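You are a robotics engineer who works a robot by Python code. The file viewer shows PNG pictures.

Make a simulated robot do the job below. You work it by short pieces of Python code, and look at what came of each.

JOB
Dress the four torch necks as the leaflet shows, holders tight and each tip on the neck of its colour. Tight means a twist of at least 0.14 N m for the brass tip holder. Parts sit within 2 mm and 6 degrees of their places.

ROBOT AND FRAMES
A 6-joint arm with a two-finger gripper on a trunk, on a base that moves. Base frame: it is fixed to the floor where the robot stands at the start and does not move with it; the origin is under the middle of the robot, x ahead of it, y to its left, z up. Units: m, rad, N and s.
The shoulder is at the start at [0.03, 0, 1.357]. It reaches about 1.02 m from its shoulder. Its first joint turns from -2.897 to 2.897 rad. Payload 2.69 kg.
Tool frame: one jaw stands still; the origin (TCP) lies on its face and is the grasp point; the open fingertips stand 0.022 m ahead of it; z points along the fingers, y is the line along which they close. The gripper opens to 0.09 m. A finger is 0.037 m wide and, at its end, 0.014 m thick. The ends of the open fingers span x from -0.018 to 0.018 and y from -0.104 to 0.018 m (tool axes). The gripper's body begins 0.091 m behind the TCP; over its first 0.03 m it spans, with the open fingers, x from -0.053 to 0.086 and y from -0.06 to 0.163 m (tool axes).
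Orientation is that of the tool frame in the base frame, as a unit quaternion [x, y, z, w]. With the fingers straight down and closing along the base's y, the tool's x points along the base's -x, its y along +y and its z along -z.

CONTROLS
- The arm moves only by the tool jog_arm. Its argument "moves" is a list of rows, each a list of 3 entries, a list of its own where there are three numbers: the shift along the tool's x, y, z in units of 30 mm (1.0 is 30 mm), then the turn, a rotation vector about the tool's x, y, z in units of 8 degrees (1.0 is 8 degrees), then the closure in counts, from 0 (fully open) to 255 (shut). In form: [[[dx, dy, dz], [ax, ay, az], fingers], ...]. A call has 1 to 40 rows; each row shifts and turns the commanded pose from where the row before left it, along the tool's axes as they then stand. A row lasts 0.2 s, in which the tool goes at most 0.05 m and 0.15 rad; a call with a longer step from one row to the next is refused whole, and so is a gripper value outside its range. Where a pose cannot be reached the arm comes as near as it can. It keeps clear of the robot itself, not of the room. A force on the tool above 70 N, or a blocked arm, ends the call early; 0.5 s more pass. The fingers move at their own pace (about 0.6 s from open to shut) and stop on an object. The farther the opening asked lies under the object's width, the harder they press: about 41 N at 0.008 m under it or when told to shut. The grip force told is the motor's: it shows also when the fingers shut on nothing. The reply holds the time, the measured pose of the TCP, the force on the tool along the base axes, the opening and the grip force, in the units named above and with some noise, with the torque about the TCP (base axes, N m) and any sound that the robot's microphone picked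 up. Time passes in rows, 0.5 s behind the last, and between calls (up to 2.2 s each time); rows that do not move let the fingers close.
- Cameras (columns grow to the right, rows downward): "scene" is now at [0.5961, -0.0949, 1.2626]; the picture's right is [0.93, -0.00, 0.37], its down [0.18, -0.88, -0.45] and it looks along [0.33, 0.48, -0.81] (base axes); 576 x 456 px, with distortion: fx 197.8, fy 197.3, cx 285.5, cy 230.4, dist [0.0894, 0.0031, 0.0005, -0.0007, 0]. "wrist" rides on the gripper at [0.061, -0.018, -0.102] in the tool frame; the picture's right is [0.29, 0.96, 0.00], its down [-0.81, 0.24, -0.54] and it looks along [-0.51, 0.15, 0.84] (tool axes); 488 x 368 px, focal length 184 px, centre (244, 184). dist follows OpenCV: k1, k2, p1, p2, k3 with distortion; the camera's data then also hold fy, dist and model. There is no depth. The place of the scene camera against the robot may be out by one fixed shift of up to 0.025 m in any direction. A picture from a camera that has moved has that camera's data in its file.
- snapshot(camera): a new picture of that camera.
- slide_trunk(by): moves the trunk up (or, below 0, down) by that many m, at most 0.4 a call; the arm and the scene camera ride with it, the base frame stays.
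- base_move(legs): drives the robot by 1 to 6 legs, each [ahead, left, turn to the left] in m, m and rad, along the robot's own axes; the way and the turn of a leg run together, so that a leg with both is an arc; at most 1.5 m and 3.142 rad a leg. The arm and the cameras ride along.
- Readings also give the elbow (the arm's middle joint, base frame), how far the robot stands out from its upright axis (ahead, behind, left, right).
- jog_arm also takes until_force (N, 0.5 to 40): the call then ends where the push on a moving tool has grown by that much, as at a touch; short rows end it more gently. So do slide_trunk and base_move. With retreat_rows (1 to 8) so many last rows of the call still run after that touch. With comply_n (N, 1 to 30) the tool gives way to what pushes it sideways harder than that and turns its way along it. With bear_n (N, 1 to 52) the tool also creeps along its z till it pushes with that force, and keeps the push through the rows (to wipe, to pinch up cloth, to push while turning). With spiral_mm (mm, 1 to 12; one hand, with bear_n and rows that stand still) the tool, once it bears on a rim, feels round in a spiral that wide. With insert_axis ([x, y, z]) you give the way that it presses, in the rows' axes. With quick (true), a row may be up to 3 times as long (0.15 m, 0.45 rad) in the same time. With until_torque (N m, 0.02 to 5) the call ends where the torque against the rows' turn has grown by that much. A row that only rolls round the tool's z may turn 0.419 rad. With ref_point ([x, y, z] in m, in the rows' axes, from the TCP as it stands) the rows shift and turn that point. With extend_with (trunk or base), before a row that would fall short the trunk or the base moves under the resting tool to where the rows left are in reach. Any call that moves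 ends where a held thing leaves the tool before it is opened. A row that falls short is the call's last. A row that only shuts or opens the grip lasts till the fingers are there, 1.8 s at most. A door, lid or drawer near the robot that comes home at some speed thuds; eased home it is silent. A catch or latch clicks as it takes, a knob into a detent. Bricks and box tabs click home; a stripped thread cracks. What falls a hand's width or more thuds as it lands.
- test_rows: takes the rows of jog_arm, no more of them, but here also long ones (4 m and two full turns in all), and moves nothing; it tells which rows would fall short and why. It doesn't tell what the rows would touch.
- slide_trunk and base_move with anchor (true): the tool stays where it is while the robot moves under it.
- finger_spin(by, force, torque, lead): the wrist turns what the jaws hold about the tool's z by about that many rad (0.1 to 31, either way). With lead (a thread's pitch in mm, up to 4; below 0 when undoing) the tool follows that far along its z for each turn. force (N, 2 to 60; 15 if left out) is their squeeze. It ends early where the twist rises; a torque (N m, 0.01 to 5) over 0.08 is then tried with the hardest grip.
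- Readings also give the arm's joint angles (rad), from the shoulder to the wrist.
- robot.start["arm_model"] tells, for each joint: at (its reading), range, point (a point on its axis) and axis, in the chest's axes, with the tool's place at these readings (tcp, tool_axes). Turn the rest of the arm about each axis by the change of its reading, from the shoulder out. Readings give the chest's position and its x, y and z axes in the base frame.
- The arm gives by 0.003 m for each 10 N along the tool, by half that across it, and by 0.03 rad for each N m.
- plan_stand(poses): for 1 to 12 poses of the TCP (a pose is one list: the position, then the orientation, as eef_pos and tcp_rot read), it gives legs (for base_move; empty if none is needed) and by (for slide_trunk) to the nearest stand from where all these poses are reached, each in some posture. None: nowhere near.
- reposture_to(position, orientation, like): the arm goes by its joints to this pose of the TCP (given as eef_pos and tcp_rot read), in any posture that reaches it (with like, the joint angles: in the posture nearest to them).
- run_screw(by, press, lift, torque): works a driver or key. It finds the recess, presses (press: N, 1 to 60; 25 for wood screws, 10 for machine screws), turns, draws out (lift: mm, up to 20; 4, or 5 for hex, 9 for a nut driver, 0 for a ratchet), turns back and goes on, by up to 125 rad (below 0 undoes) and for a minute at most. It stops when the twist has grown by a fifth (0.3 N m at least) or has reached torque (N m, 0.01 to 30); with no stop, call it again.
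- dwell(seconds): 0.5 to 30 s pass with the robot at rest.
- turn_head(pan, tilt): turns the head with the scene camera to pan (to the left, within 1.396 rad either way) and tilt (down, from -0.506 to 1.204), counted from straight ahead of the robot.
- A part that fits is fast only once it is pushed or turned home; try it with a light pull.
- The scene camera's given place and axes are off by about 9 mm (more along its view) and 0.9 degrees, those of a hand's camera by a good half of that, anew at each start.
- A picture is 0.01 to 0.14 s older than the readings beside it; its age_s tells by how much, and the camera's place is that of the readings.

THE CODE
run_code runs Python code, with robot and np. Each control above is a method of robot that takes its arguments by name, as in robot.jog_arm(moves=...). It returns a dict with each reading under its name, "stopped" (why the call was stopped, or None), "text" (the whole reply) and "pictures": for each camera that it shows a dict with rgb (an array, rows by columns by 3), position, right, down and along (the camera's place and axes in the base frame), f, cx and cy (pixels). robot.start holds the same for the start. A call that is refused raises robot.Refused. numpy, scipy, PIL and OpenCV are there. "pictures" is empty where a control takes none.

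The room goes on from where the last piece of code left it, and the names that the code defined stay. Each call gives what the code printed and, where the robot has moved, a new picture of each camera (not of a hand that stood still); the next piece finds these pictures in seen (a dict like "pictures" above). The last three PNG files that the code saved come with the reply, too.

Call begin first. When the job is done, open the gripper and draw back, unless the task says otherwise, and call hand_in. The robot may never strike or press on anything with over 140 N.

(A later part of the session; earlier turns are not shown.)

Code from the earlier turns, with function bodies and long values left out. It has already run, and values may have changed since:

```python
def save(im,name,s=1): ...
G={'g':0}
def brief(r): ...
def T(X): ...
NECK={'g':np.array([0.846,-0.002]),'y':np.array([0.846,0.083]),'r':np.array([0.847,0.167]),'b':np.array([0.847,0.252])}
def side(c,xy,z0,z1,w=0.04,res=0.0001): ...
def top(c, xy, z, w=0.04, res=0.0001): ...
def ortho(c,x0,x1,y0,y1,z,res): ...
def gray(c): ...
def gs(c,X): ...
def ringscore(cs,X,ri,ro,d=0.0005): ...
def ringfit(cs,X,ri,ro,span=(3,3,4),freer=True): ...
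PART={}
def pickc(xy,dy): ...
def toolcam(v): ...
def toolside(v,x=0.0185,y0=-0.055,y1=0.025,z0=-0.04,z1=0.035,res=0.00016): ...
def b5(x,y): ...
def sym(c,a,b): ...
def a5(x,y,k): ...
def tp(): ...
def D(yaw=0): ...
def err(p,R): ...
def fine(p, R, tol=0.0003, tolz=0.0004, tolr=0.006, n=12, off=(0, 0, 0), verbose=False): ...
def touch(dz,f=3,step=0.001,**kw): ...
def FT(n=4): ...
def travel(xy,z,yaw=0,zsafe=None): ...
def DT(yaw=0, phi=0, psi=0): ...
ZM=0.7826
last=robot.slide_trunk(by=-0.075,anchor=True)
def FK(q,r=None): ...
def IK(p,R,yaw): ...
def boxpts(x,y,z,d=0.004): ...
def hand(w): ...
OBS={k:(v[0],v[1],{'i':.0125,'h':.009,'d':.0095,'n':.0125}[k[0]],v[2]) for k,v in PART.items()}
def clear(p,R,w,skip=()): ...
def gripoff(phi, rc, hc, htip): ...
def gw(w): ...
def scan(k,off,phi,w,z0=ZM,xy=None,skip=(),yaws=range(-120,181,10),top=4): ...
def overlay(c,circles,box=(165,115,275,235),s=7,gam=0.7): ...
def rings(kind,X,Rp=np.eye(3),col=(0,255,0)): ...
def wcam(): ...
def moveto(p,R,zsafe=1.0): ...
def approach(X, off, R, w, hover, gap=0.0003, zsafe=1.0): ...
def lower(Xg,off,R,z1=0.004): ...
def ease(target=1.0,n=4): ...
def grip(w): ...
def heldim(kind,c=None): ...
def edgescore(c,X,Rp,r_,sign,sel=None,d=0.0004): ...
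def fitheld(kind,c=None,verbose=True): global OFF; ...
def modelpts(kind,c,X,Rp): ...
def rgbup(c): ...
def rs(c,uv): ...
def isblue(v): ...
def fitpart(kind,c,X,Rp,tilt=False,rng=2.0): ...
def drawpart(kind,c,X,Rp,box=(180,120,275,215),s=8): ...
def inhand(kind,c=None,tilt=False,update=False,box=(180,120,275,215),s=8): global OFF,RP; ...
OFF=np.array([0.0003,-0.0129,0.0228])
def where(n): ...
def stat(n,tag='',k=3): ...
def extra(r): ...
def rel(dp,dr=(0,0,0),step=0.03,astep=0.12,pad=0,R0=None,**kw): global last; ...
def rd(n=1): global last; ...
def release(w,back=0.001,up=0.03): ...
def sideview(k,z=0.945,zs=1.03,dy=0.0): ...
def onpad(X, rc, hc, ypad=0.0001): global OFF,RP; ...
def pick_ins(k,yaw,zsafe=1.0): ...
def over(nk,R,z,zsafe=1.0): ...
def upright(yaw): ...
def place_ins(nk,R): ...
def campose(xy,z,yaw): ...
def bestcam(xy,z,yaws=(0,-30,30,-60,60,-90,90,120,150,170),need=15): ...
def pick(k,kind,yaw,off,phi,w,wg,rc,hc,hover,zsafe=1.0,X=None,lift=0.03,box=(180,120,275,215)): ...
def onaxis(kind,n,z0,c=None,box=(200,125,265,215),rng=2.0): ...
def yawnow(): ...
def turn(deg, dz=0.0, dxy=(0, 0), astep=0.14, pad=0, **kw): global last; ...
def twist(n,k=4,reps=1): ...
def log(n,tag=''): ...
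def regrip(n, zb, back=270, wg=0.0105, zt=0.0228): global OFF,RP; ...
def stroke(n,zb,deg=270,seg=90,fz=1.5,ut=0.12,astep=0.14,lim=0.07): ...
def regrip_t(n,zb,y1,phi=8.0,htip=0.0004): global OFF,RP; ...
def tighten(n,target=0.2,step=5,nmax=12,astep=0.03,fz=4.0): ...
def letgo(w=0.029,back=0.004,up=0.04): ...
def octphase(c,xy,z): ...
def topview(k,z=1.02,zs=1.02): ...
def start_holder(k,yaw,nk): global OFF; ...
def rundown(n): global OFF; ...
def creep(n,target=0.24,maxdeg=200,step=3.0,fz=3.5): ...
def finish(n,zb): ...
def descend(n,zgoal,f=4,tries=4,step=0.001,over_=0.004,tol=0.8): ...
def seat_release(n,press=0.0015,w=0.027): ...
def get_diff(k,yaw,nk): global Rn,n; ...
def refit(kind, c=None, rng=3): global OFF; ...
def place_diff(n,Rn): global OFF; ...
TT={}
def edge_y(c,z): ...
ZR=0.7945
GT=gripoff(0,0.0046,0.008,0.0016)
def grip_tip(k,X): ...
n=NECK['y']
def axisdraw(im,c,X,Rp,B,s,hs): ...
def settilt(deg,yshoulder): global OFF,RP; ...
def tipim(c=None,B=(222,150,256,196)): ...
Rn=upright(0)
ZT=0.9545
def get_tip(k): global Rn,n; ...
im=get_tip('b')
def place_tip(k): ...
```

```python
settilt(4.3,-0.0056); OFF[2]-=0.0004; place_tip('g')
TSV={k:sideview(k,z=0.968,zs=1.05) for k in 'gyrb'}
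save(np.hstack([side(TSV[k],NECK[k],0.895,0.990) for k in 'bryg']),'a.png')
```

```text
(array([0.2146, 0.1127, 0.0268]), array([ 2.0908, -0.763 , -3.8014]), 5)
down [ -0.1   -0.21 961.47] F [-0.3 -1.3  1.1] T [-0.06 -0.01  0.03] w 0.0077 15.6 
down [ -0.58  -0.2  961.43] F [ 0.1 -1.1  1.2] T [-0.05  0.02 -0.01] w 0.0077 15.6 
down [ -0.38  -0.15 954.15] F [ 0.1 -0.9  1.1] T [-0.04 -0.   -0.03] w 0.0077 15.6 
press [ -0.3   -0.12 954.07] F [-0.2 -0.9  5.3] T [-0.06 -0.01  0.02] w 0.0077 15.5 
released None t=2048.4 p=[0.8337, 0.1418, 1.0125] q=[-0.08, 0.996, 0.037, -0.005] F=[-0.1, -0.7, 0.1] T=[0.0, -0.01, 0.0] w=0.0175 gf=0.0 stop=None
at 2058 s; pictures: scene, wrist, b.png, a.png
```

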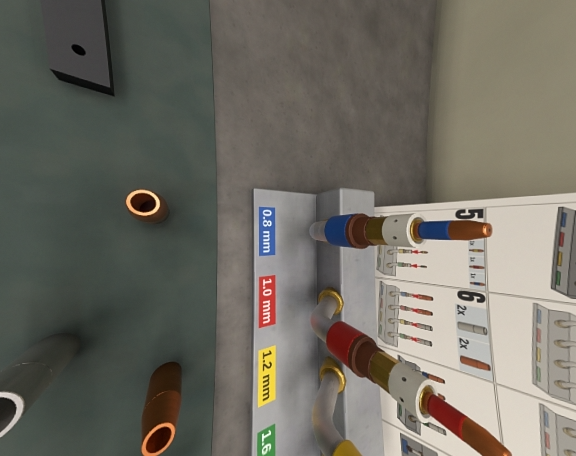

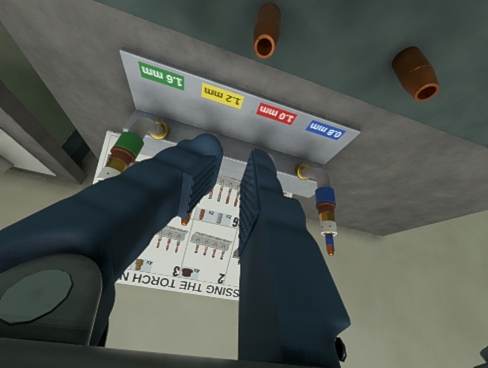

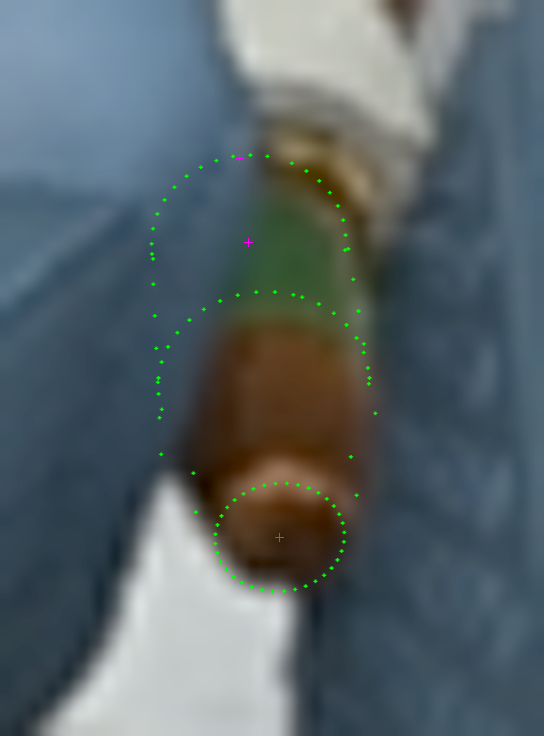

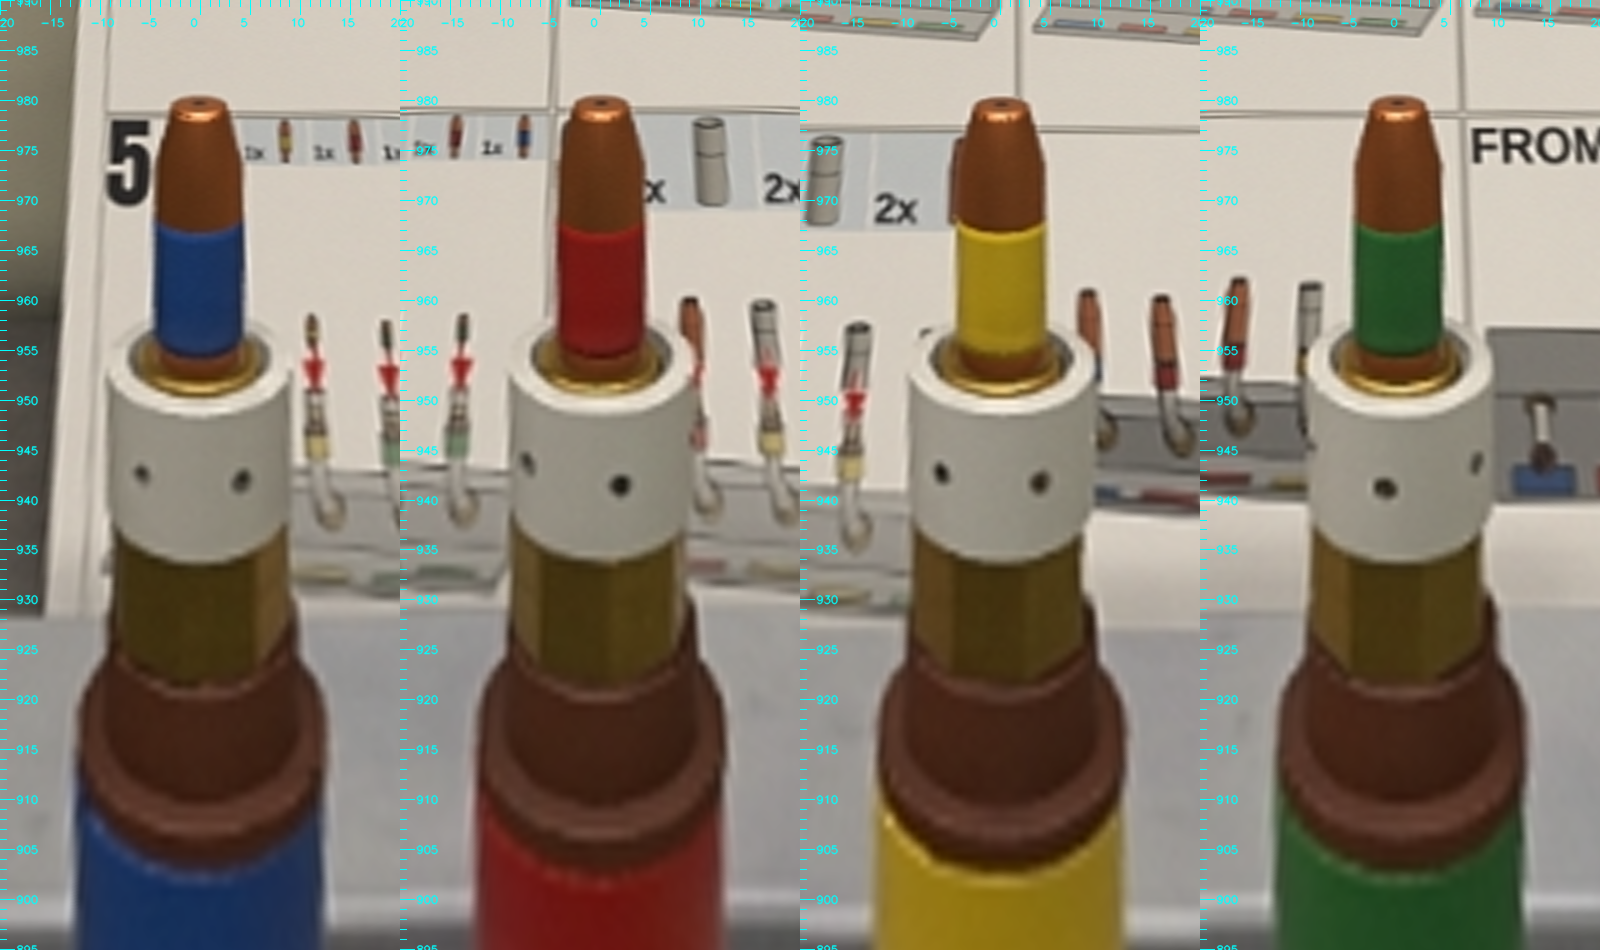

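```python
GN=gripoff(0,0.0125,0.028,0.017); print(GN)
for k in ('nc2','nc1','ng2','ng1'): scan(k,GN,0,0.033,top=2)
for k in 'brgy':
    p=np.r_[NECK[k],0.918]-D(0)@GN; print(k,clear(p,D(0),0.034,('N'+k,)))
```

```text
[ 0.     -0.0125  0.0394]
nc2 ([(44, 'Nb'), (51, 'ng2')], 0, array([-0.3 ,  0.49,  1.87,  0.  ,  0.79,  0.3 ]))
nc2 ([(46, 'Nb'), (52, 'ng2')], -10, array([-0.3 ,  0.49,  1.86,  0.  ,  0.79,  0.47]))
nc1 ([(22, 'ng1'), (31, 'Ny')], 0, array([ 0.01,  0.47,  1.9 ,  0.  ,  0.77, -0.02]))
nc1 ([(29, 'Nr'), (31, 'Ny')], 50, array([ 0.02,  0.45,  1.94,  0.  ,  0.76, -0.9 ]))
ng2 ([(32, 'nc1'), (63, 'nc2')], 0, array([-0.09,  0.34,  2.12,  0.  ,  0.68,  0.09]))
ng2 ([(39, 'nc1'), (63, 'nc2')], -10, array([-0.09,  0.35,  2.11,  0.  ,  0.68,  0.27]))
ng1 ([(40, 'nc1'), (49, 'Ng')], 0, array([ 0.19,  0.45,  1.94,  0.  ,  0.76, -0.19]))
ng1 ([(24, 'Nr'), (38, 'Ny')], -10, array([ 0.19,  0.45,  1.93,  0.  ,  0.76, -0.02]))
b [(20, 'Nr'), (95, 'block')]
r [(20, 'Ny'), (38, 'Nb')]
g [(38, 'Ny'), (64, 'Nr')]
y [(20, 'Ng'), (38, 'Nr')]
at 2058 s; pictures: none, as the robot has not moved
```

```python
BOXN=(180,125,275,255)
def get_noz(k,yaw,nk):
    global n,Rn
    kind=k[:2]; R=DT(yaw,0); X=np.r_[PART[k][:2],ZM]; u_=R[:,1]*[1,1,0]
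    Xg=approach(X,GN,R,0.034,0.053,gap=0.002,zsafe=1.06)
    c=wcam(); q=fitpart(kind,c,X,np.eye(3)); print('seen',q[2:]); im0=drawpart(kind,c,X,np.eye(3),box=(180,100,275,230),s=5)
    if np.abs(q[2]).max()>1: save(im0,'a.png'); raise RuntimeError('nozzle not where expected')
    r=touch(0.052,f=4,step=0.003)
    if r['stopped']: print('stopped',FT(),tp()[0])
    print(fine(Xg,R,off=GN,tol=0.0005,tolz=0.0008))
    print(fine(X+u_*0.0006,R,off=GN,tol=0.0004,tolz=0.001,tolr=0.008,n=6))
    grip(0.0225); grip(0.0185); onpad(X,0.0125,0.028); OBS.pop(k,None); im1=inhand(kind,tilt=True,box=BOXN,s=5)
    r=rel([0,0,0.03],step=0.005,pad=1); print(brief(r))
    n=NECK[nk]; Rn=upright(0); over(nk,Rn,0.995,zsafe=1.07); print(brief(last))
    im2=inhand(kind,tilt=True,box=BOXN,s=5); save(np.hstack([im0,im1,im2]),'a.png')
get_noz('nc2',0,'b')
```

```text
hover (array([-0.2764,  0.1115,  0.0903]), array([-0.9101, -0.0195,  2.2412]), 6)
seen (array([0.1694, 0.0006]), np.float64(1.2798796892166138))
(array([0.0554, 0.2631, 0.5893]), array([-0.9018,  0.1303,  1.8384]), 4)
(array([-0.1352,  0.1205,  0.4756]), array([-0.7942,  0.2212,  1.9453]), 6)
grip t=2078.1 p=[0.6597, 0.3976, 0.8215] q=[-0.081, 0.997, 0.0, 0.0] F=[0.13, -0.54, 0.24] T=[0.01, 0.0, -0.02] w=0.0239 gf=5.2 stop=None
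grip t=2079.2 p=[0.6597, 0.3975, 0.8215] q=[-0.081, 0.997, 0.0, -0.001] F=[-0.1, 0.59, 1.03] T=[0.04, -0.01, 0.03] w=0.0234 gf=26.8 stop=None
slid 0.34 OFF [ -0.0641 -12.4025  39.4143]
in hand [ -0.9239 -11.5652  39.4099] change [-0.8598  0.8373 -0.0045] axis [ 0.0133 -0.0062 -0.9999] score 1.56
t=2081.0 p=[0.6596, 0.3986, 0.8531] q=[-0.081, 0.997, 0.0, -0.001] F=[1.1, 0.3, -0.8] T=[0.0, 0.0, 0.0] w=0.0234 gf=26.4 stop=None
t=2086.2 p=[0.7933, 0.399, 1.0326] q=[-0.082, 0.997, -0.001, 0.001] F=[-0.4, 0.5, -0.2] T=[0.01, -0.04, -0.07] w=0.0234 gf=26.1 stop=None
in hand [ -0.9627 -11.9127  39.4106] change [-0.8986  0.4899 -0.0037] axis [ 0.013  -0.0021 -0.9999] score 1.85
at 2086 s; pictures: scene, wrist, a.png
```

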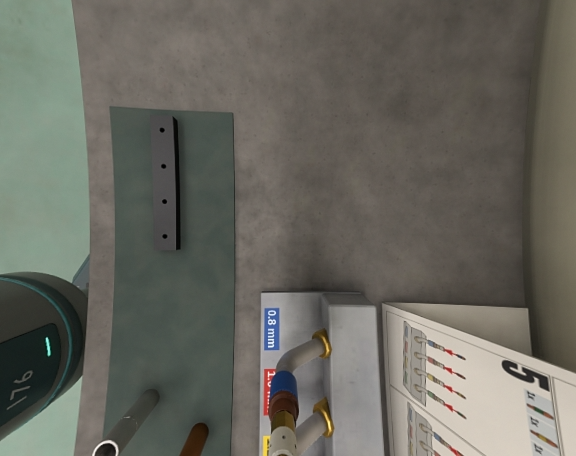

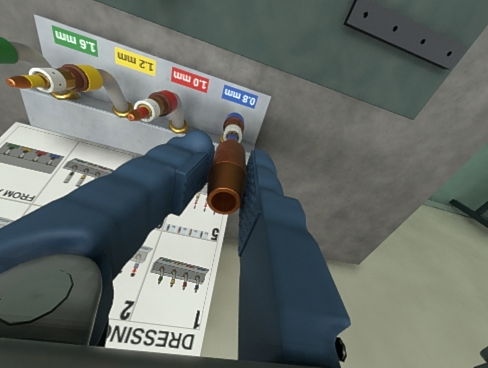

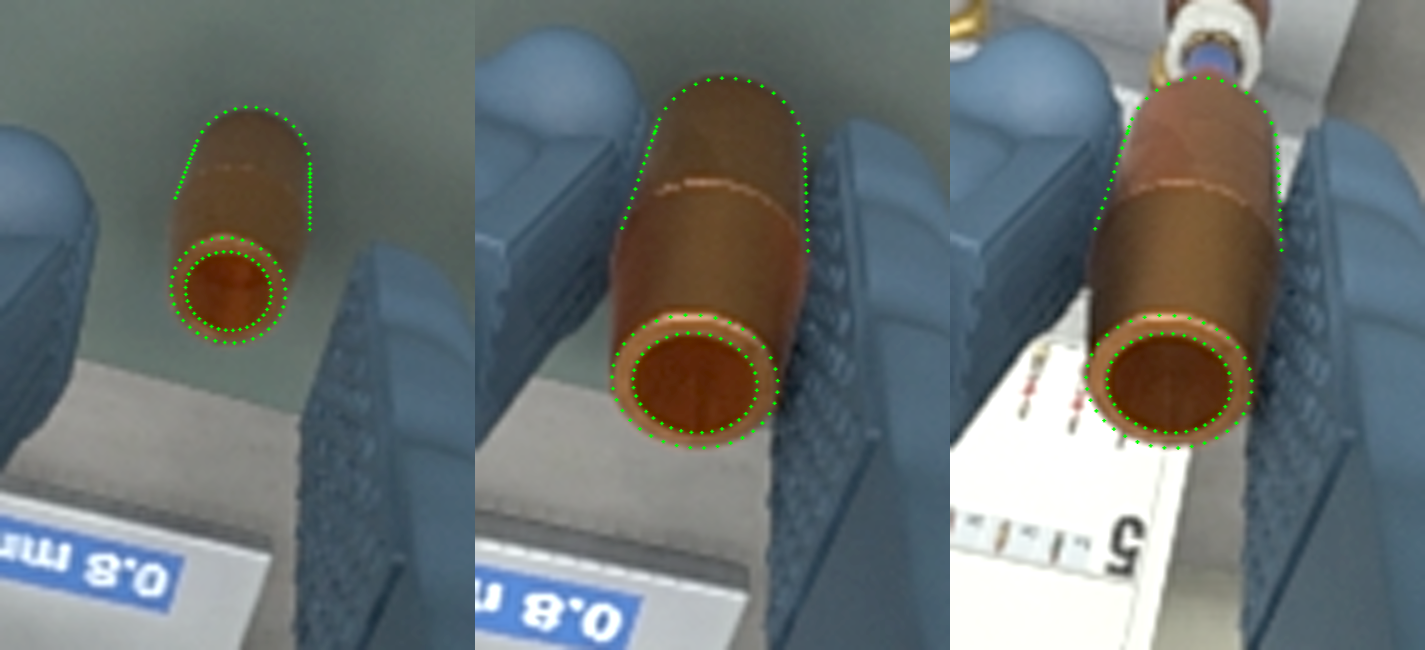

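```python
OFF[0]=-0.0005; OFF[1]=-0.0121
ZN=0.9184
print(fine(np.r_[n,0.984],Rn,off=OFF,tol=0.0006,tolz=0.001,tolr=0.006))
r=touch(0.026,f=4,step=0.002); print(r['stopped'])
print(fine(np.r_[n,0.957],Rn,off=OFF,tol=0.00025,tolz=0.0008,tolr=0.006)); stat(n,'above')
ok=descend(n,ZN,f=4,tries=3); print(ok)
save(inhand('nc',tilt=True,box=BOXN,s=6),'a.png')
```

```text
(array([ 0.2262,  0.4908, -0.203 ]), array([0.8028, 3.6087, 1.4377]), 2)
None
(array([ 0.1477, -0.1693, -0.5545]), array([1.2084, 3.6248, 1.7335]), 3)
above [ -0.13   0.18 957.54] F [ 0.  -0.2 -0.8] T [ 0.01 -0.    0.  ] w 0.0234 26.7 
Traceback (most recent call last):
  File "code97", line 7, in <module>
    ok=descend(n,ZN,f=4,tries=3); print(ok)
  File "code76", line 4, in descend
    w_=where(n); r=rel([0,0,zgoal-w_[2]/1000-over_],step=step,until_force=f); F=stat(n,'down')
                   ~~~^^^^^^^^^^^^^^^^^^^^^^^^^^^^^^^^^^^^^^^^^^^^^^^^^^^^^^
  File "code44", line 17, in rel
    last=robot.jog_arm(moves=rows,**kw); extra(last); return last
Refused: the rows must be a list of 1 to 40 entries
at 2093 s; pictures: scene, wrist
```

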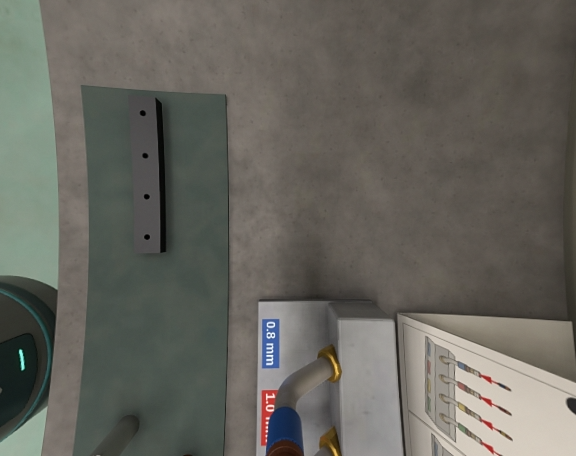

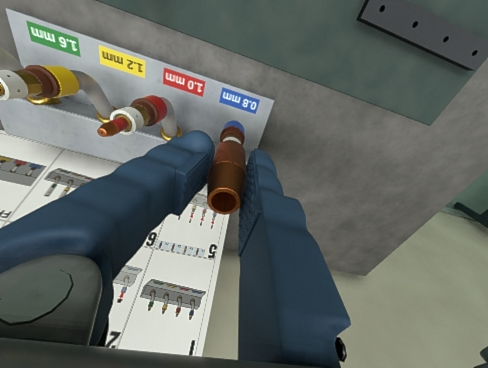

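```python
ok=descend(n,ZN,f=4,tries=3,step=0.0012); print(ok)
save(inhand('nc',tilt=True,box=BOXN,s=6),'a.png')
```

```text
down [  0.44  -0.23 929.5 ] F [-0.4 -0.7 -1.8] T [-0.02  0.02 -0.02] w 0.0234 26.9 
down [  0.25  -0.22 929.97] F [ 2.3  0.9 -1.2] T [ 0.06 -0.09  0.02] w 0.0234 27.2 
down [  0.28  -0.14 929.13] F [ 1.7 -0.3 -2.4] T [-0.01 -0.12  0.01] w 0.0234 27.5 
False
in hand [ -0.3996 -12.1121  39.4138] change [ 0.1004 -0.0121 -0.0006] axis [ 0.0069  0.0003 -1.    ] score 1.76
at 2104 s; pictures: scene, wrist, a.png
```

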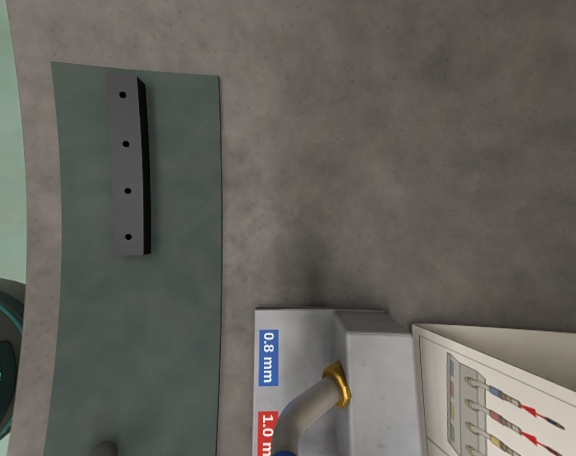

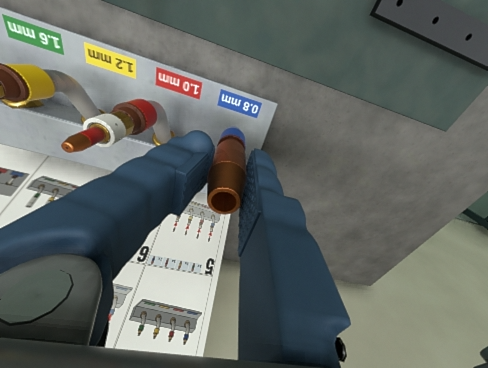

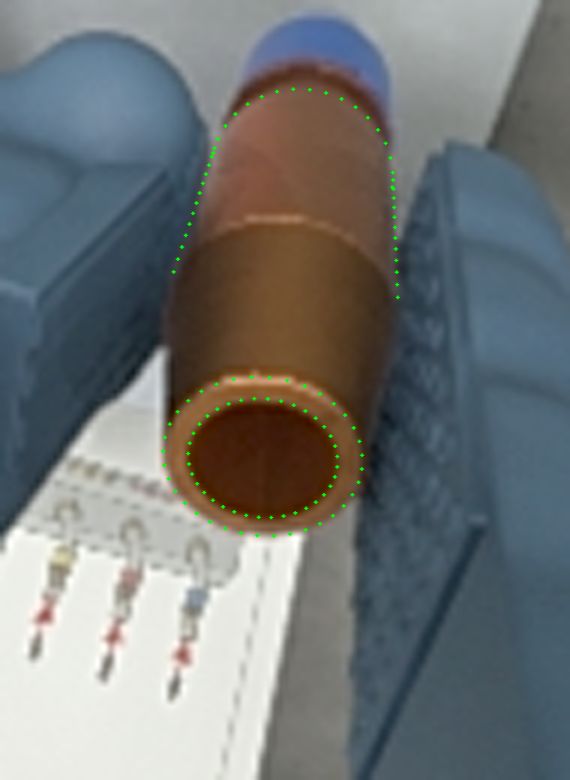

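```python
def push(n,zgoal,fmax=22,step=0.001,nmax=30):
    for i in range(nmax):
        r=rel([0,0,-step],step=step/2); F1=T(r['contact_force']); F,Tq=FT(2); w_=where(n)
        print(w_.round(2),'first Fz %.1f'%F1[2],'F',F.round(1),'T',Tq.round(2),last['gripper_width'])
        if F[2]>fmax or r['stopped']: break
        if np.linalg.norm(F[:2])>2.5: rel([F[0]*0.0001,F[1]*0.0001,0])
    return w_
push(n,ZN,fmax=16,nmax=20)
save(inhand('nc',tilt=True,box=BOXN,s=6),'a.png')
```

```text
[  0.23  -0.14 929.04] first Fz -1.7 F [ 2.6 -1.  -2.2] T [-0.01 -0.07  0.01] 0.0234
[  0.32   0.1  928.39] first Fz 1.9 F [-0.1 -1.3  1.8] T [-0.05  0.01 -0.02] 0.0234
[  0.34   0.15 927.44] first Fz 2.1 F [-0.3  0.8  2.1] T [-0.01 -0.04  0.03] 0.0234
[  0.37  -0.06 926.74] first Fz 1.7 F [0.3 0.8 2.3] T [ 0.03 -0.04  0.03] 0.0234
[  0.25  -0.39 925.74] first Fz 1.3 F [2.5 0.7 1.8] T [ 0.03 -0.09  0.02] 0.0234
[  0.34  -0.32 925.24] first Fz 2.4 F [ 0.6 -1.2  2.4] T [-0.1  -0.03  0.04] 0.0234
[  0.37  -0.06 924.51] first Fz 4.6 F [ 0.1 -1.6  4.7] T [-0.09 -0.03  0.01] 0.0234
[  0.36  -0.07 924.51] first Fz 5.9 F [ 0.1 -0.5  4.5] T [-0.09 -0.01 -0.02] 0.0234
[  0.3    0.02 923.96] first Fz 6.0 F [-0.  -1.1  6.6] T [-0.13  0.01 -0.03] 0.0234
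[  0.35   0.04 923.76] first Fz 7.5 F [-0.6  0.3  7.3] T [-0.07  0.01  0.02] 0.0234
[  0.31   0.1  923.3 ] first Fz 8.9 F [-0.9 -0.8  8.4] T [-0.13  0.    0.  ] 0.0234
[  0.35   0.01 922.61] first Fz 11.0 F [-1.   1.  10.3] T [-0.07  0.05 -0.02] 0.0234
[  0.38   0.01 922.52] first Fz 11.2 F [-1.1  0.5 11.1] T [-0.09  0.03 -0.02] 0.0234
   >> heard: snap
[  0.35  -0.09 919.78] first Fz 7.8 F [-1.1  0.7  8. ] T [-0.08  0.04 -0.02] 0.0234
[  0.33  -0.11 918.79] first Fz 8.5 F [-1.2 -1.   8. ] T [-0.15  0.02 -0.02] 0.0234
[  0.33  -0.1  918.47] first Fz 8.0 F [-1.1 -1.5  8.9] T [-0.14  0.04 -0.02] 0.0234
[  0.36  -0.1  918.48] first Fz 11.5 F [-1.2 -1.4 11.2] T [-0.15  0.06 -0.04] 0.0234
[  0.42  -0.12 918.43] first Fz 13.5 F [-0.9  0.6 13.2] T [-0.13  0.04  0.  ] 0.0234
[  0.49  -0.1  918.37] first Fz 15.2 F [-1.5 -1.2 15.2] T [-0.15  0.06 -0.01] 0.0234
[  0.49  -0.19 918.39] first Fz 17.8 F [-1.9 -0.8 17.3] T [-0.15  0.07  0.01] 0.0234
in hand [ -0.4183 -11.9329  39.414 ] change [ 0.0817  0.1671 -0.0003] axis [ 0.0039 -0.0037 -1.    ] score 1.76
at 2125 s; pictures: scene, wrist, a.png
```

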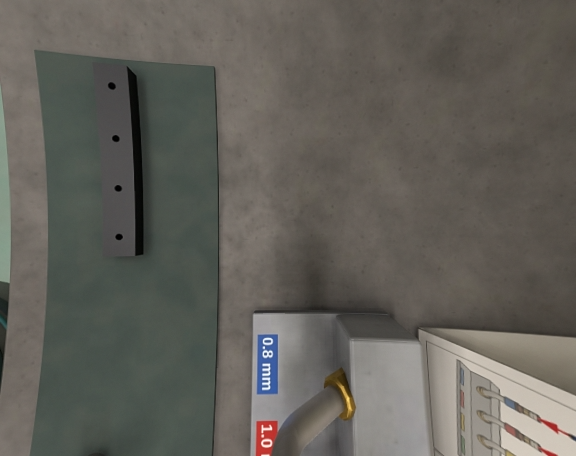

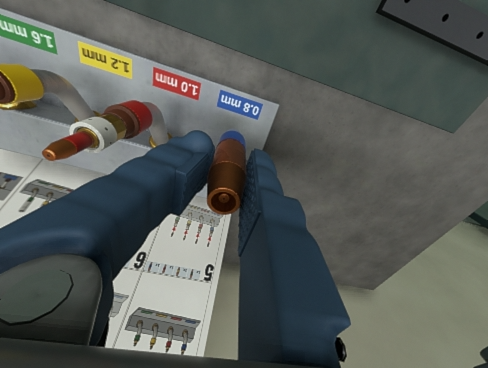

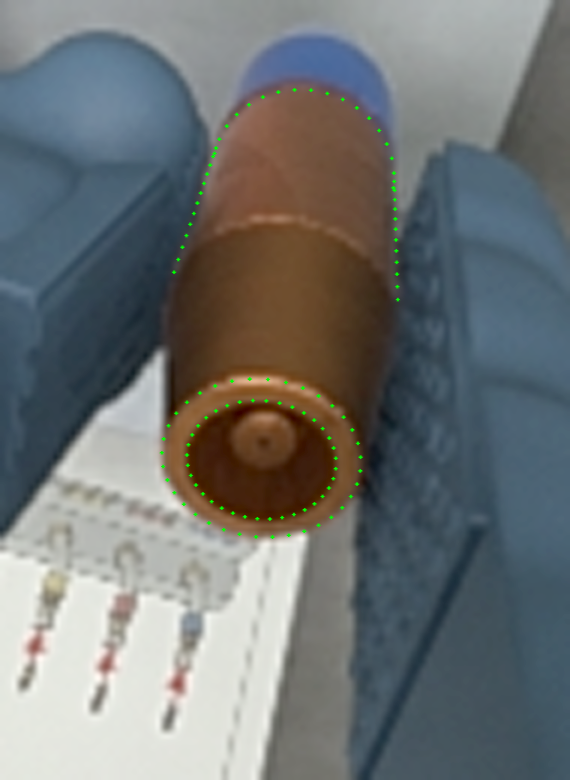

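```python
def letgo_noz(nk):
    ease(0.5,n=6); G['g']=gw(0.034); rd(1); rd(1); a,b=tp(); u_=b[:,1]*[1,1,0]
    rel(u_*0.004,pad=1); r=rel([0,0,0.062],step=0.005,until_force=5); print('released',r['stopped'],brief(r)); OBS['N'+nk]=(*NECK[nk],.0125,.983)
letgo_noz('b')
get_noz('nc1',50,'r')
```

```text
released None t=2134.3 p=[0.793, 0.4027, 1.0185] q=[-0.083, 0.997, -0.003, 0.0] F=[-0.2, -0.1, 0.3] T=[-0.01, -0.01, -0.01] w=0.0336 gf=0.1 stop=None
hover (array([ 0.3684,  0.238 , -0.1353]), array([ 1.4248,  2.9921, -1.9213]), 11)
seen (array([-0.1275,  0.0718]), np.float64(1.2443420886993408))
(array([-0.2096,  0.0925,  0.0798]), array([ 1.3349,  2.9129, -2.1444]), 1)
(array([0.2485, 0.1443, 0.7027]), array([ 1.4597,  2.5753, -1.9216]), 3)
grip t=2153.7 p=[0.6899, 0.2387, 0.8219] q=[-0.497, 0.868, -0.001, 0.001] F=[-0.3, 0.71, 0.61] T=[0.0, 0.02, -0.02] w=0.0246 gf=7.9 stop=None
grip t=2154.8 p=[0.6896, 0.2385, 0.8219] q=[-0.496, 0.868, 0.001, 0.001] F=[0.98, 0.5, 0.38] T=[0.03, -0.02, 0.02] w=0.0239 gf=27.3 stop=None
slid 0.74 OFF [ -0.503  -12.3749  39.3401]
in hand [ -0.1347 -12.0354  39.3396] change [ 0.3683  0.3395 -0.0005] axis [-0.0017 -0.0034 -1.    ] score 1.38
t=2156.7 p=[0.6881, 0.2366, 0.8504] q=[-0.496, 0.868, 0.0, 0.0] F=[0.3, -0.4, -0.7] T=[-0.01, 0.01, -0.01] w=0.0239 gf=27.1 stop=None
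t=2162.5 p=[0.8053, 0.3143, 1.0344] q=[-0.083, 0.997, -0.001, -0.001] F=[-0.1, -0.7, -0.6] T=[-0.02, 0.0, 0.0] w=0.0239 gf=26.8 stop=None
in hand [ -0.4509 -12.3948  39.3379] change [ 0.0521 -0.0199 -0.0022] axis [ 0.0103  0.002  -0.9999] score 1.88
at 2162 s; pictures: scene, wrist, a.png
```

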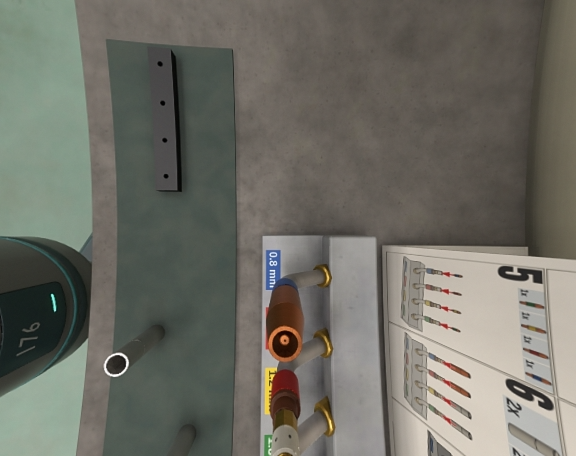

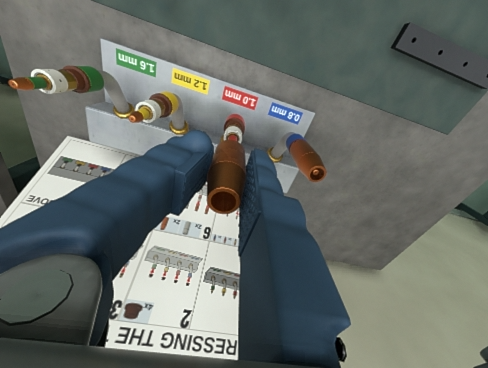

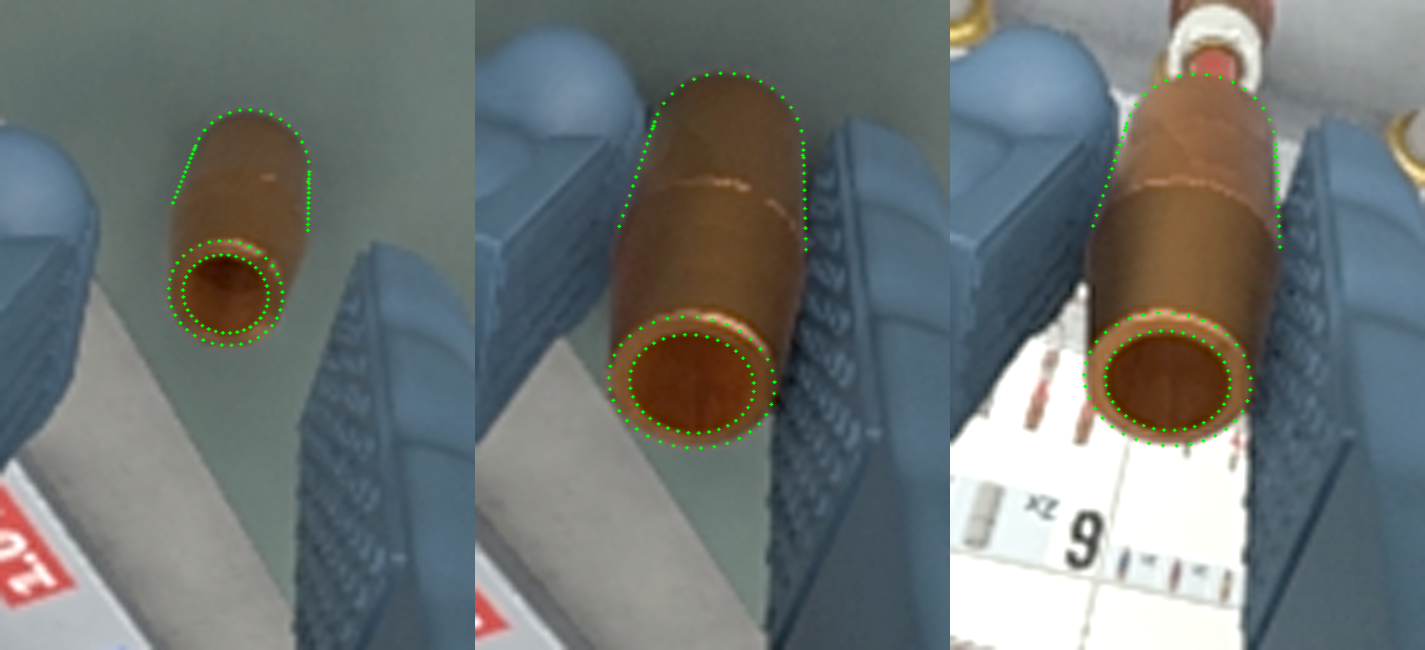

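```python
def place_noz(nk,kind):
    n=NECK[nk]; Rn=upright(0); OFF[1]=-0.0121; OFF[0]+=0.0001
    print(fine(np.r_[n,0.984],Rn,off=OFF,tol=0.0006,tolz=0.001,tolr=0.006))
    r=touch(0.026,f=4,step=0.002); print(r['stopped'])
    print(fine(np.r_[n,0.957],Rn,off=OFF,tol=0.00025,tolz=0.0008,tolr=0.006))
    ok=descend(n,0.9305,f=4,tries=3,over_=0.0,tol=1.2)
    if not ok: save(inhand(kind,tilt=True,box=BOXN,s=6),'b.png'); raise RuntimeError('caught')
    for i in range(30):
        r=rel([0,0,-0.001],step=0.0005); F,Tq=FT(2); w_=where(n); print('%.1f:%.1f'%(w_[2],F[2]),end=' ')
        if F[2]>18 or r['stopped'] or (w_[2]<919.0 and F[2]>13.5): break
        if np.linalg.norm(F[:2])>2.5: rel([F[0]*0.0001,F[1]*0.0001,0])
    stat(n,'\nend'); save(inhand(kind,tilt=True,box=BOXN,s=6),'b.png')
    if where(n)[2]>919.1: raise RuntimeError('not home')
    letgo_noz(nk)
place_noz('r','nc')
get_noz('ng2',0,'y')
```

```text
(array([-0.5344,  0.0247,  0.1696]), array([ 1.031 , -1.6009, -1.3108]), 2)
None
(array([ 0.1634, -0.0897,  0.1685]), array([ 1.0392, -1.5016, -1.1956]), 1)
down [  0.65   0.25 930.86] F [-0.3  2.1  1.2] T [ 0.06  0.02 -0.05] w 0.0239 26.8 
929.8:2.5 929.8:2.7 928.1:1.9 926.9:1.9 926.2:1.9 925.4:2.1 924.6:4.2 924.4:5.4 923.9:6.5 923.7:7.2 923.1:9.3 922.6:10.5 922.4:10.9    >> heard: snap
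919.6:7.7 919.0:8.2 918.3:9.1 918.4:11.1 918.4:13.6 
end [  0.8    0.19 918.37] F [ 0.8 -0.2 13. ] T [-0.18  0.03  0.  ] w 0.0239 27.2 
in hand [ -0.0047 -12.1638  39.3399] change [ 0.3982 -0.0638 -0.0002] axis [ 0.001  -0.0045 -1.    ] score 1.78
released None t=2202.6 p=[0.8053, 0.3173, 1.0191] q=[-0.082, 0.997, 0.001, 0.001] F=[0.2, 0.3, -0.2] T=[-0.03, -0.02, 0.02] w=0.0341 gf=0.1 stop=None
hover (array([ 0.3726,  0.2296, -0.0423]), array([-3.0123, -2.8629, -1.0003]), 1)
seen (array([ 0.0048, -0.0539]), np.float64(1.168224811553955))
(array([-0.2927, -0.1115, -0.361 ]), array([-3.6501, -2.664 , -1.4605]), 1)
(array([ 0.1872,  0.0632, -0.0106]), array([-3.261 , -2.8461, -1.4113]), 3)
grip t=2216.1 p=[0.6209, 0.2798, 0.8219] q=[-0.083, 0.997, -0.001, 0.0] F=[0.79, 0.34, 0.04] T=[0.0, -0.03, 0.01] w=0.024 gf=8.1 stop=None
grip t=2217.2 p=[0.6205, 0.2795, 0.8226] q=[-0.083, 0.997, -0.001, 0.0] F=[-0.32, 0.56, 0.14] T=[0.0, 0.01, -0.01] w=0.0238 gf=22.9 stop=None
slid 0.54 OFF [ -0.3505 -12.3323  39.5336]
in hand [ -0.7844 -11.775   39.532 ] change [-0.434   0.5574 -0.0016] axis [ 0.0013 -0.0039 -1.    ] score 1.11
t=2218.8 p=[0.6224, 0.2796, 0.852] q=[-0.083, 0.997, -0.001, 0.0] F=[0.0, -0.1, -0.7] T=[0.01, 0.04, 0.0] w=0.0238 gf=23.3 stop=None
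t=2225.0 p=[0.8183, 0.2325, 1.0346] q=[-0.084, 0.996, 0.0, 0.0] F=[-0.3, 0.0, -0.1] T=[0.01, -0.01, -0.01] w=0.0238 gf=23.9 stop=None
in hand [ -0.8219 -11.8315  39.5321] change [-0.4714  0.5008 -0.0015] axis [ 0.0024 -0.0023 -1.    ] score 1.26
at 2225 s; pictures: scene, wrist, b.png, a.png
```

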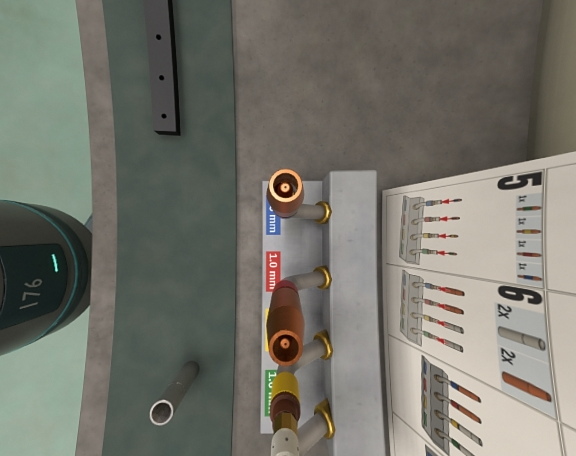

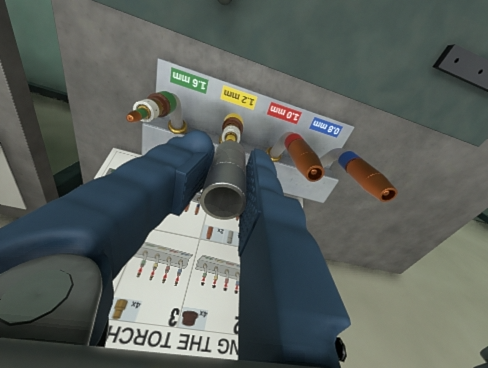

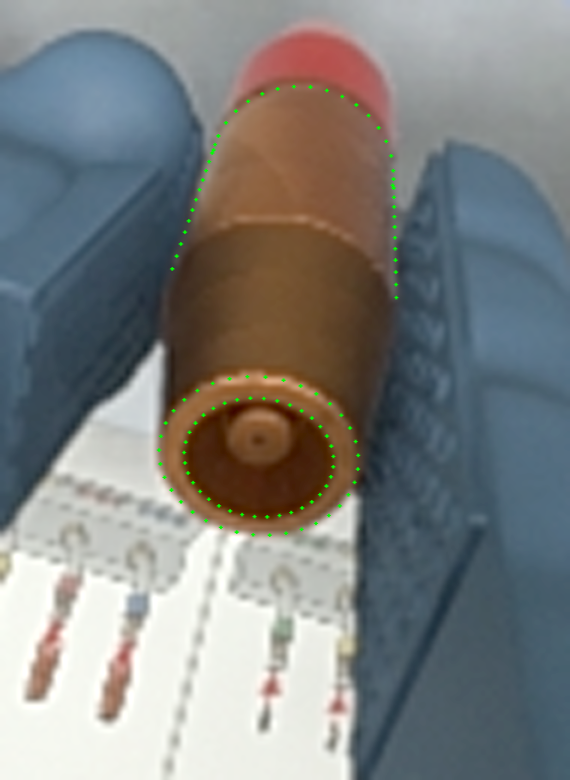

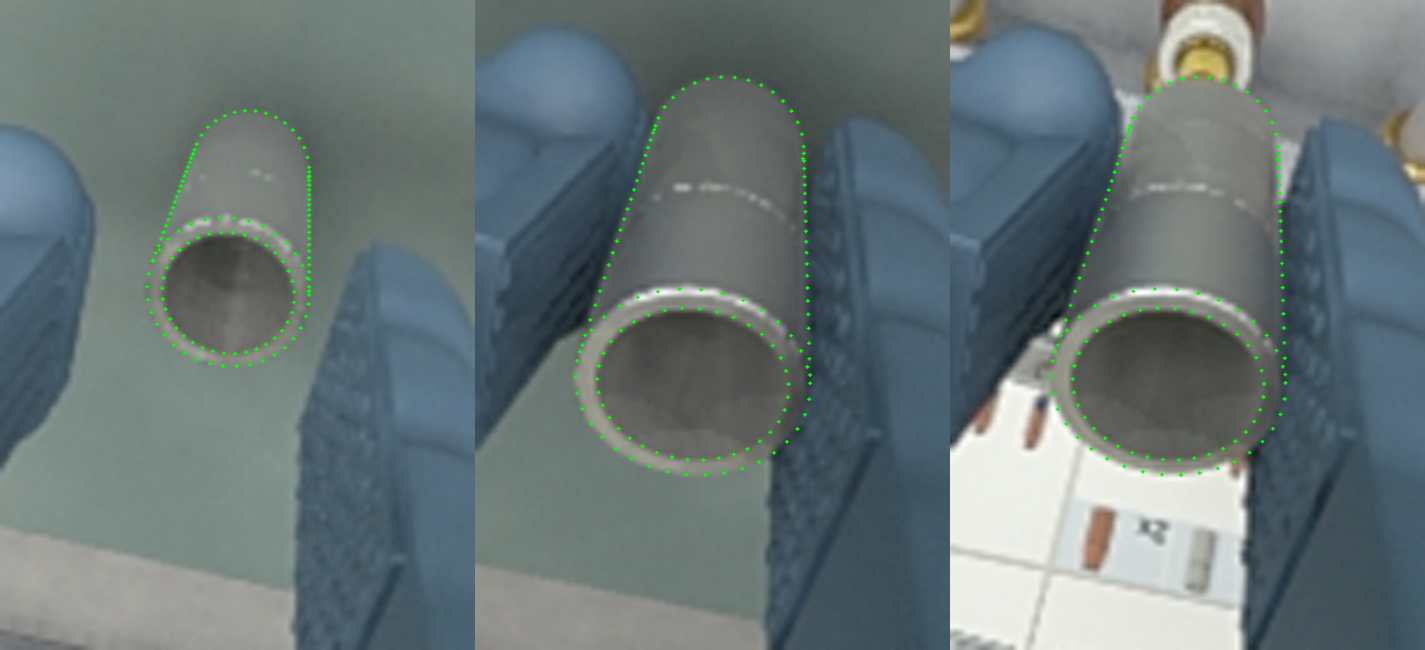

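```python
place_noz('y','ng')
get_noz('ng1',0,'g')
```

```text
(array([-0.0335, -0.0693, -0.0049]), array([-3.1037,  0.861 , -2.1155]), 3)
None
(array([-0.0817,  0.047 , -0.0069]), array([-3.0873,  0.4055, -2.1153]), 1)
down [ -0.26   0.18 930.73] F [-0.2 -1.2  0.9] T [-0.03  0.02  0.  ] w 0.0238 23.7 
930.2:2.6 929.6:3.2 927.7:1.6 927.0:2.3 926.3:1.8 925.2:2.3 925.0:3.2 924.5:4.2 923.9:6.2 923.7:7.2 923.2:8.5 923.1:9.5 922.5:10.8    >> heard: snap
919.7:7.8 919.0:8.2 918.4:8.8 918.4:11.5 918.4:13.7 
end [ -0.27  -0.1  918.37] F [-2.6  0.1 13.4] T [-0.13  0.06 -0.04] w 0.0238 23.4 
in hand [ -0.8274 -12.0753  39.5332] change [-0.577   0.0247 -0.0004] axis [ 0.001  -0.0013 -1.    ] score 1.33
released None t=2264.4 p=[0.8195, 0.2352, 1.0186] q=[-0.083, 0.997, -0.001, 0.0] F=[-0.1, -0.2, -0.9] T=[0.01, 0.03, 0.0] w=0.0335 gf=0.0 stop=None
hover (array([-0.098 , -0.2411,  0.2085]), array([ 1.2996, -0.0487, -1.606 ]), 4)
seen (array([ 0.0284, -0.1313]), np.float64(1.1653214693069458))
(array([ 0.4561, -0.1275, -0.4841]), array([ 1.2414,  0.4561, -1.6055]), 4)
(array([ 0.0983, -0.2483,  0.2211]), array([ 1.2003, -0.0405, -1.6059]), 5)
grip t=2281.5 p=[0.6934, 0.155, 0.8218] q=[-0.083, 0.997, 0.0, -0.001] F=[-0.24, -0.04, 0.5] T=[0.04, -0.02, -0.02] w=0.0243 gf=7.1 stop=None
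grip t=2282.8 p=[0.6931, 0.1552, 0.8219] q=[-0.083, 0.997, 0.0, -0.001] F=[0.13, -0.35, 0.27] T=[0.02, 0.0, 0.02] w=0.0242 gf=26.8 stop=None
slid 0.92 OFF [ -0.6598 -12.4063  38.8961]
in hand [ -0.428  -12.1311  38.8934] change [ 0.2318  0.2752 -0.0027] axis [-0.0073 -0.0086 -0.9999] score 1.00
t=2284.4 p=[0.6934, 0.1544, 0.8518] q=[-0.083, 0.997, 0.0, -0.001] F=[-0.3, -0.2, -1.6] T=[0.02, 0.01, -0.02] w=0.0242 gf=26.8 stop=None
t=2289.5 p=[0.8328, 0.1483, 1.0337] q=[-0.083, 0.997, 0.0, -0.001] F=[-0.4, 0.3, -0.2] T=[0.01, 0.0, -0.01] w=0.0242 gf=26.5 stop=None
in hand [ -0.668  -12.2834  38.8957] change [-0.0082  0.1229 -0.0004] axis [ 0.0047 -0.0038 -1.    ] score 1.31
at 2289 s; pictures: scene, wrist, b.png, a.png
```

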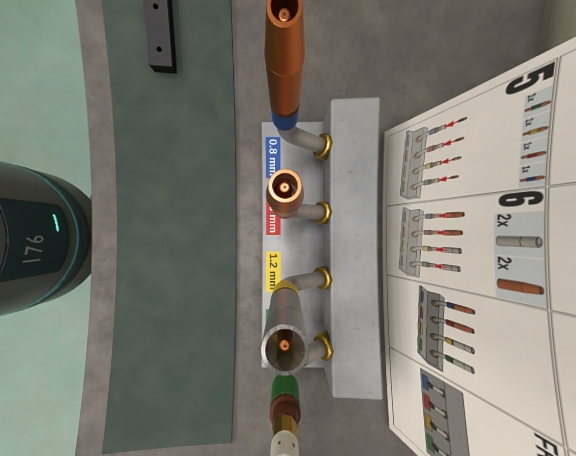

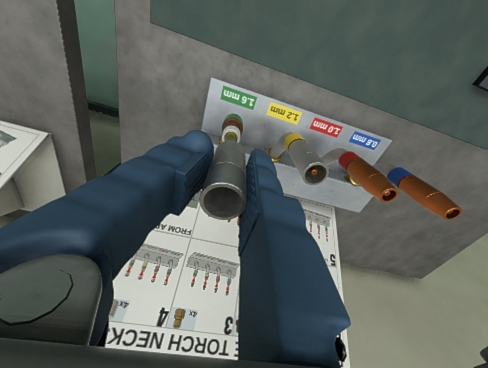

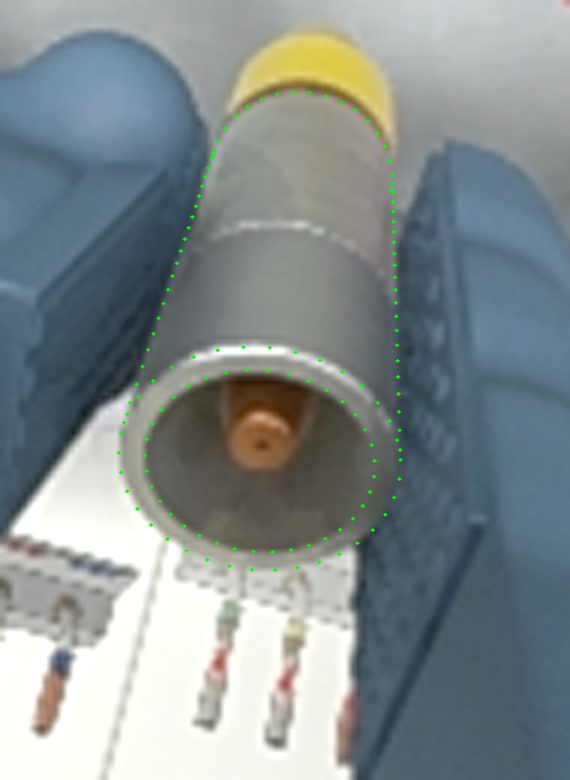

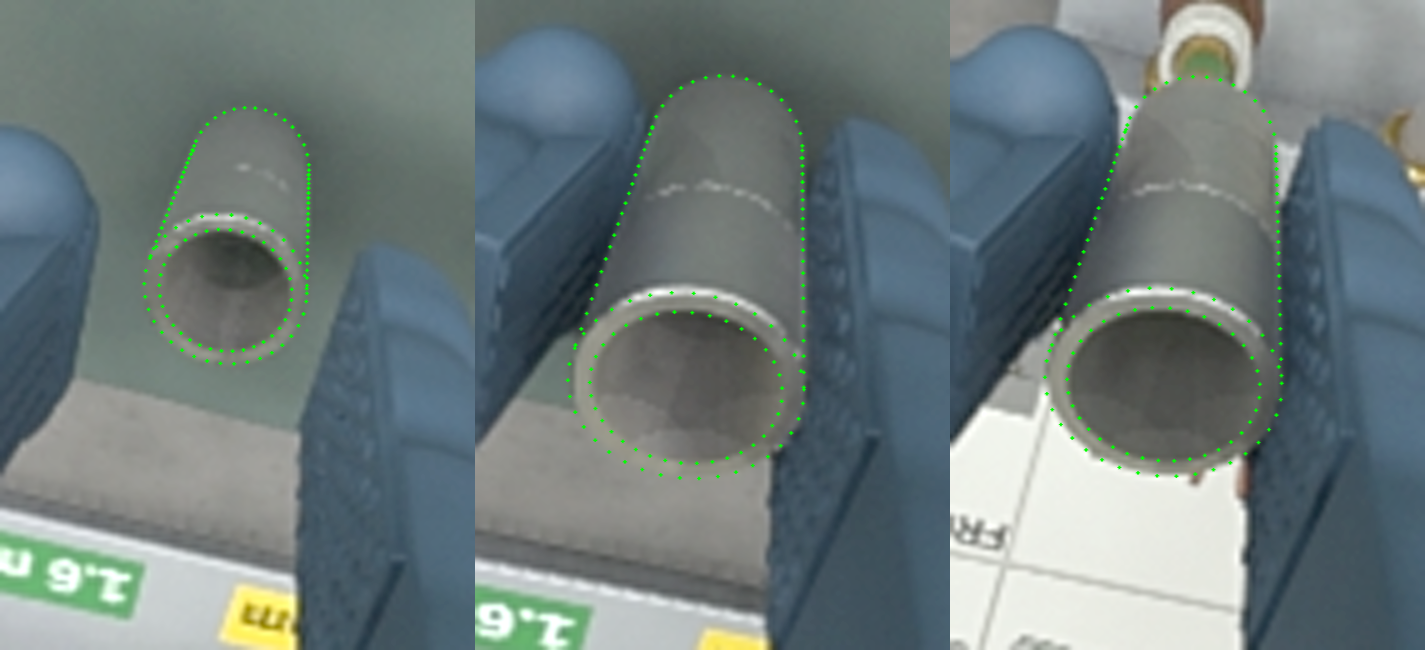

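```python
place_noz('g','ng')
FT_={}
for k in 'gyrb': FT_[k]=topview(k,z=1.085,zs=1.06)
save(np.hstack([top(FT_[k],NECK[k],0.9824) for k in 'bryg']),'b.png')
for k in 'bryg':
    ri,ro=(0.0066,0.0088) if k in 'br' else (0.0102,0.0124)
    i='gyrb'.index(k); cs=[FT_['gyrb'[j]] for j in range(max(0,i-1),min(4,i+2))]
    x,s_=ringfit(cs,np.r_[NECK[k],0.9824],ri,ro,span=(1,1,2)); print(k,'nozzle top off axis',((x[:2]-NECK[k])*1000).round(2),'z %.2f'%(x[2]*1000),round(s_,2))
FS={k:sideview(k,z=0.968,zs=1.06) for k in 'bryg'}
save(np.hstack([side(FS[k],NECK[k],0.885,0.992) for k in 'bryg']),'a.png')
```

```text
(array([ 0.0939,  0.1311, -0.0561]), array([-0.3479,  0.0246, -1.706 ]), 3)
None
(array([ 0.2128,  0.0223, -0.6665]), array([-0.2649, -0.1325, -1.5091]), 1)
down [ -0.07   0.12 930.71] F [ 0.3 -1.1  1.4] T [-0.1  -0.   -0.03] w 0.0242 26.5 
930.2:2.3 929.6:3.3 927.7:1.8 926.4:2.1 925.3:2.3 925.0:2.7 924.5:4.7 924.4:5.3 923.9:6.7 923.2:8.6 923.2:8.5 922.4:10.7 920.4:8.6    >> heard: snap
919.4:7.7 918.5:8.6 918.4:10.0 918.4:12.2 918.4:14.1 
end [ -0.05   0.06 918.35] F [-0.8 -0.8 13.9] T [-0.16  0.03 -0.01] w 0.0242 26.5 
in hand [ -0.6177 -11.9483  38.8938] change [-0.0579  0.1517 -0.0023] axis [ 0.0028 -0.0104 -0.9999] score 1.33
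released None t=2329.5 p=[0.8315, 0.1506, 1.0186] q=[-0.083, 0.997, -0.002, -0.001] F=[-0.8, -0.1, 0.0] T=[0.01, -0.01, 0.03] w=0.0341 gf=0.1 stop=None
b nozzle top off axis [0.01 0.18] z 982.59 1.57
r nozzle top off axis [ 0.13 -0.05] z 982.71 1.62
y nozzle top off axis [ 0.02 -0.06] z 982.73 1.42
g nozzle top off axis [-0.2   0.04] z 982.90 1.45
at 2357 s; pictures: scene, wrist, b.png, a.png
```

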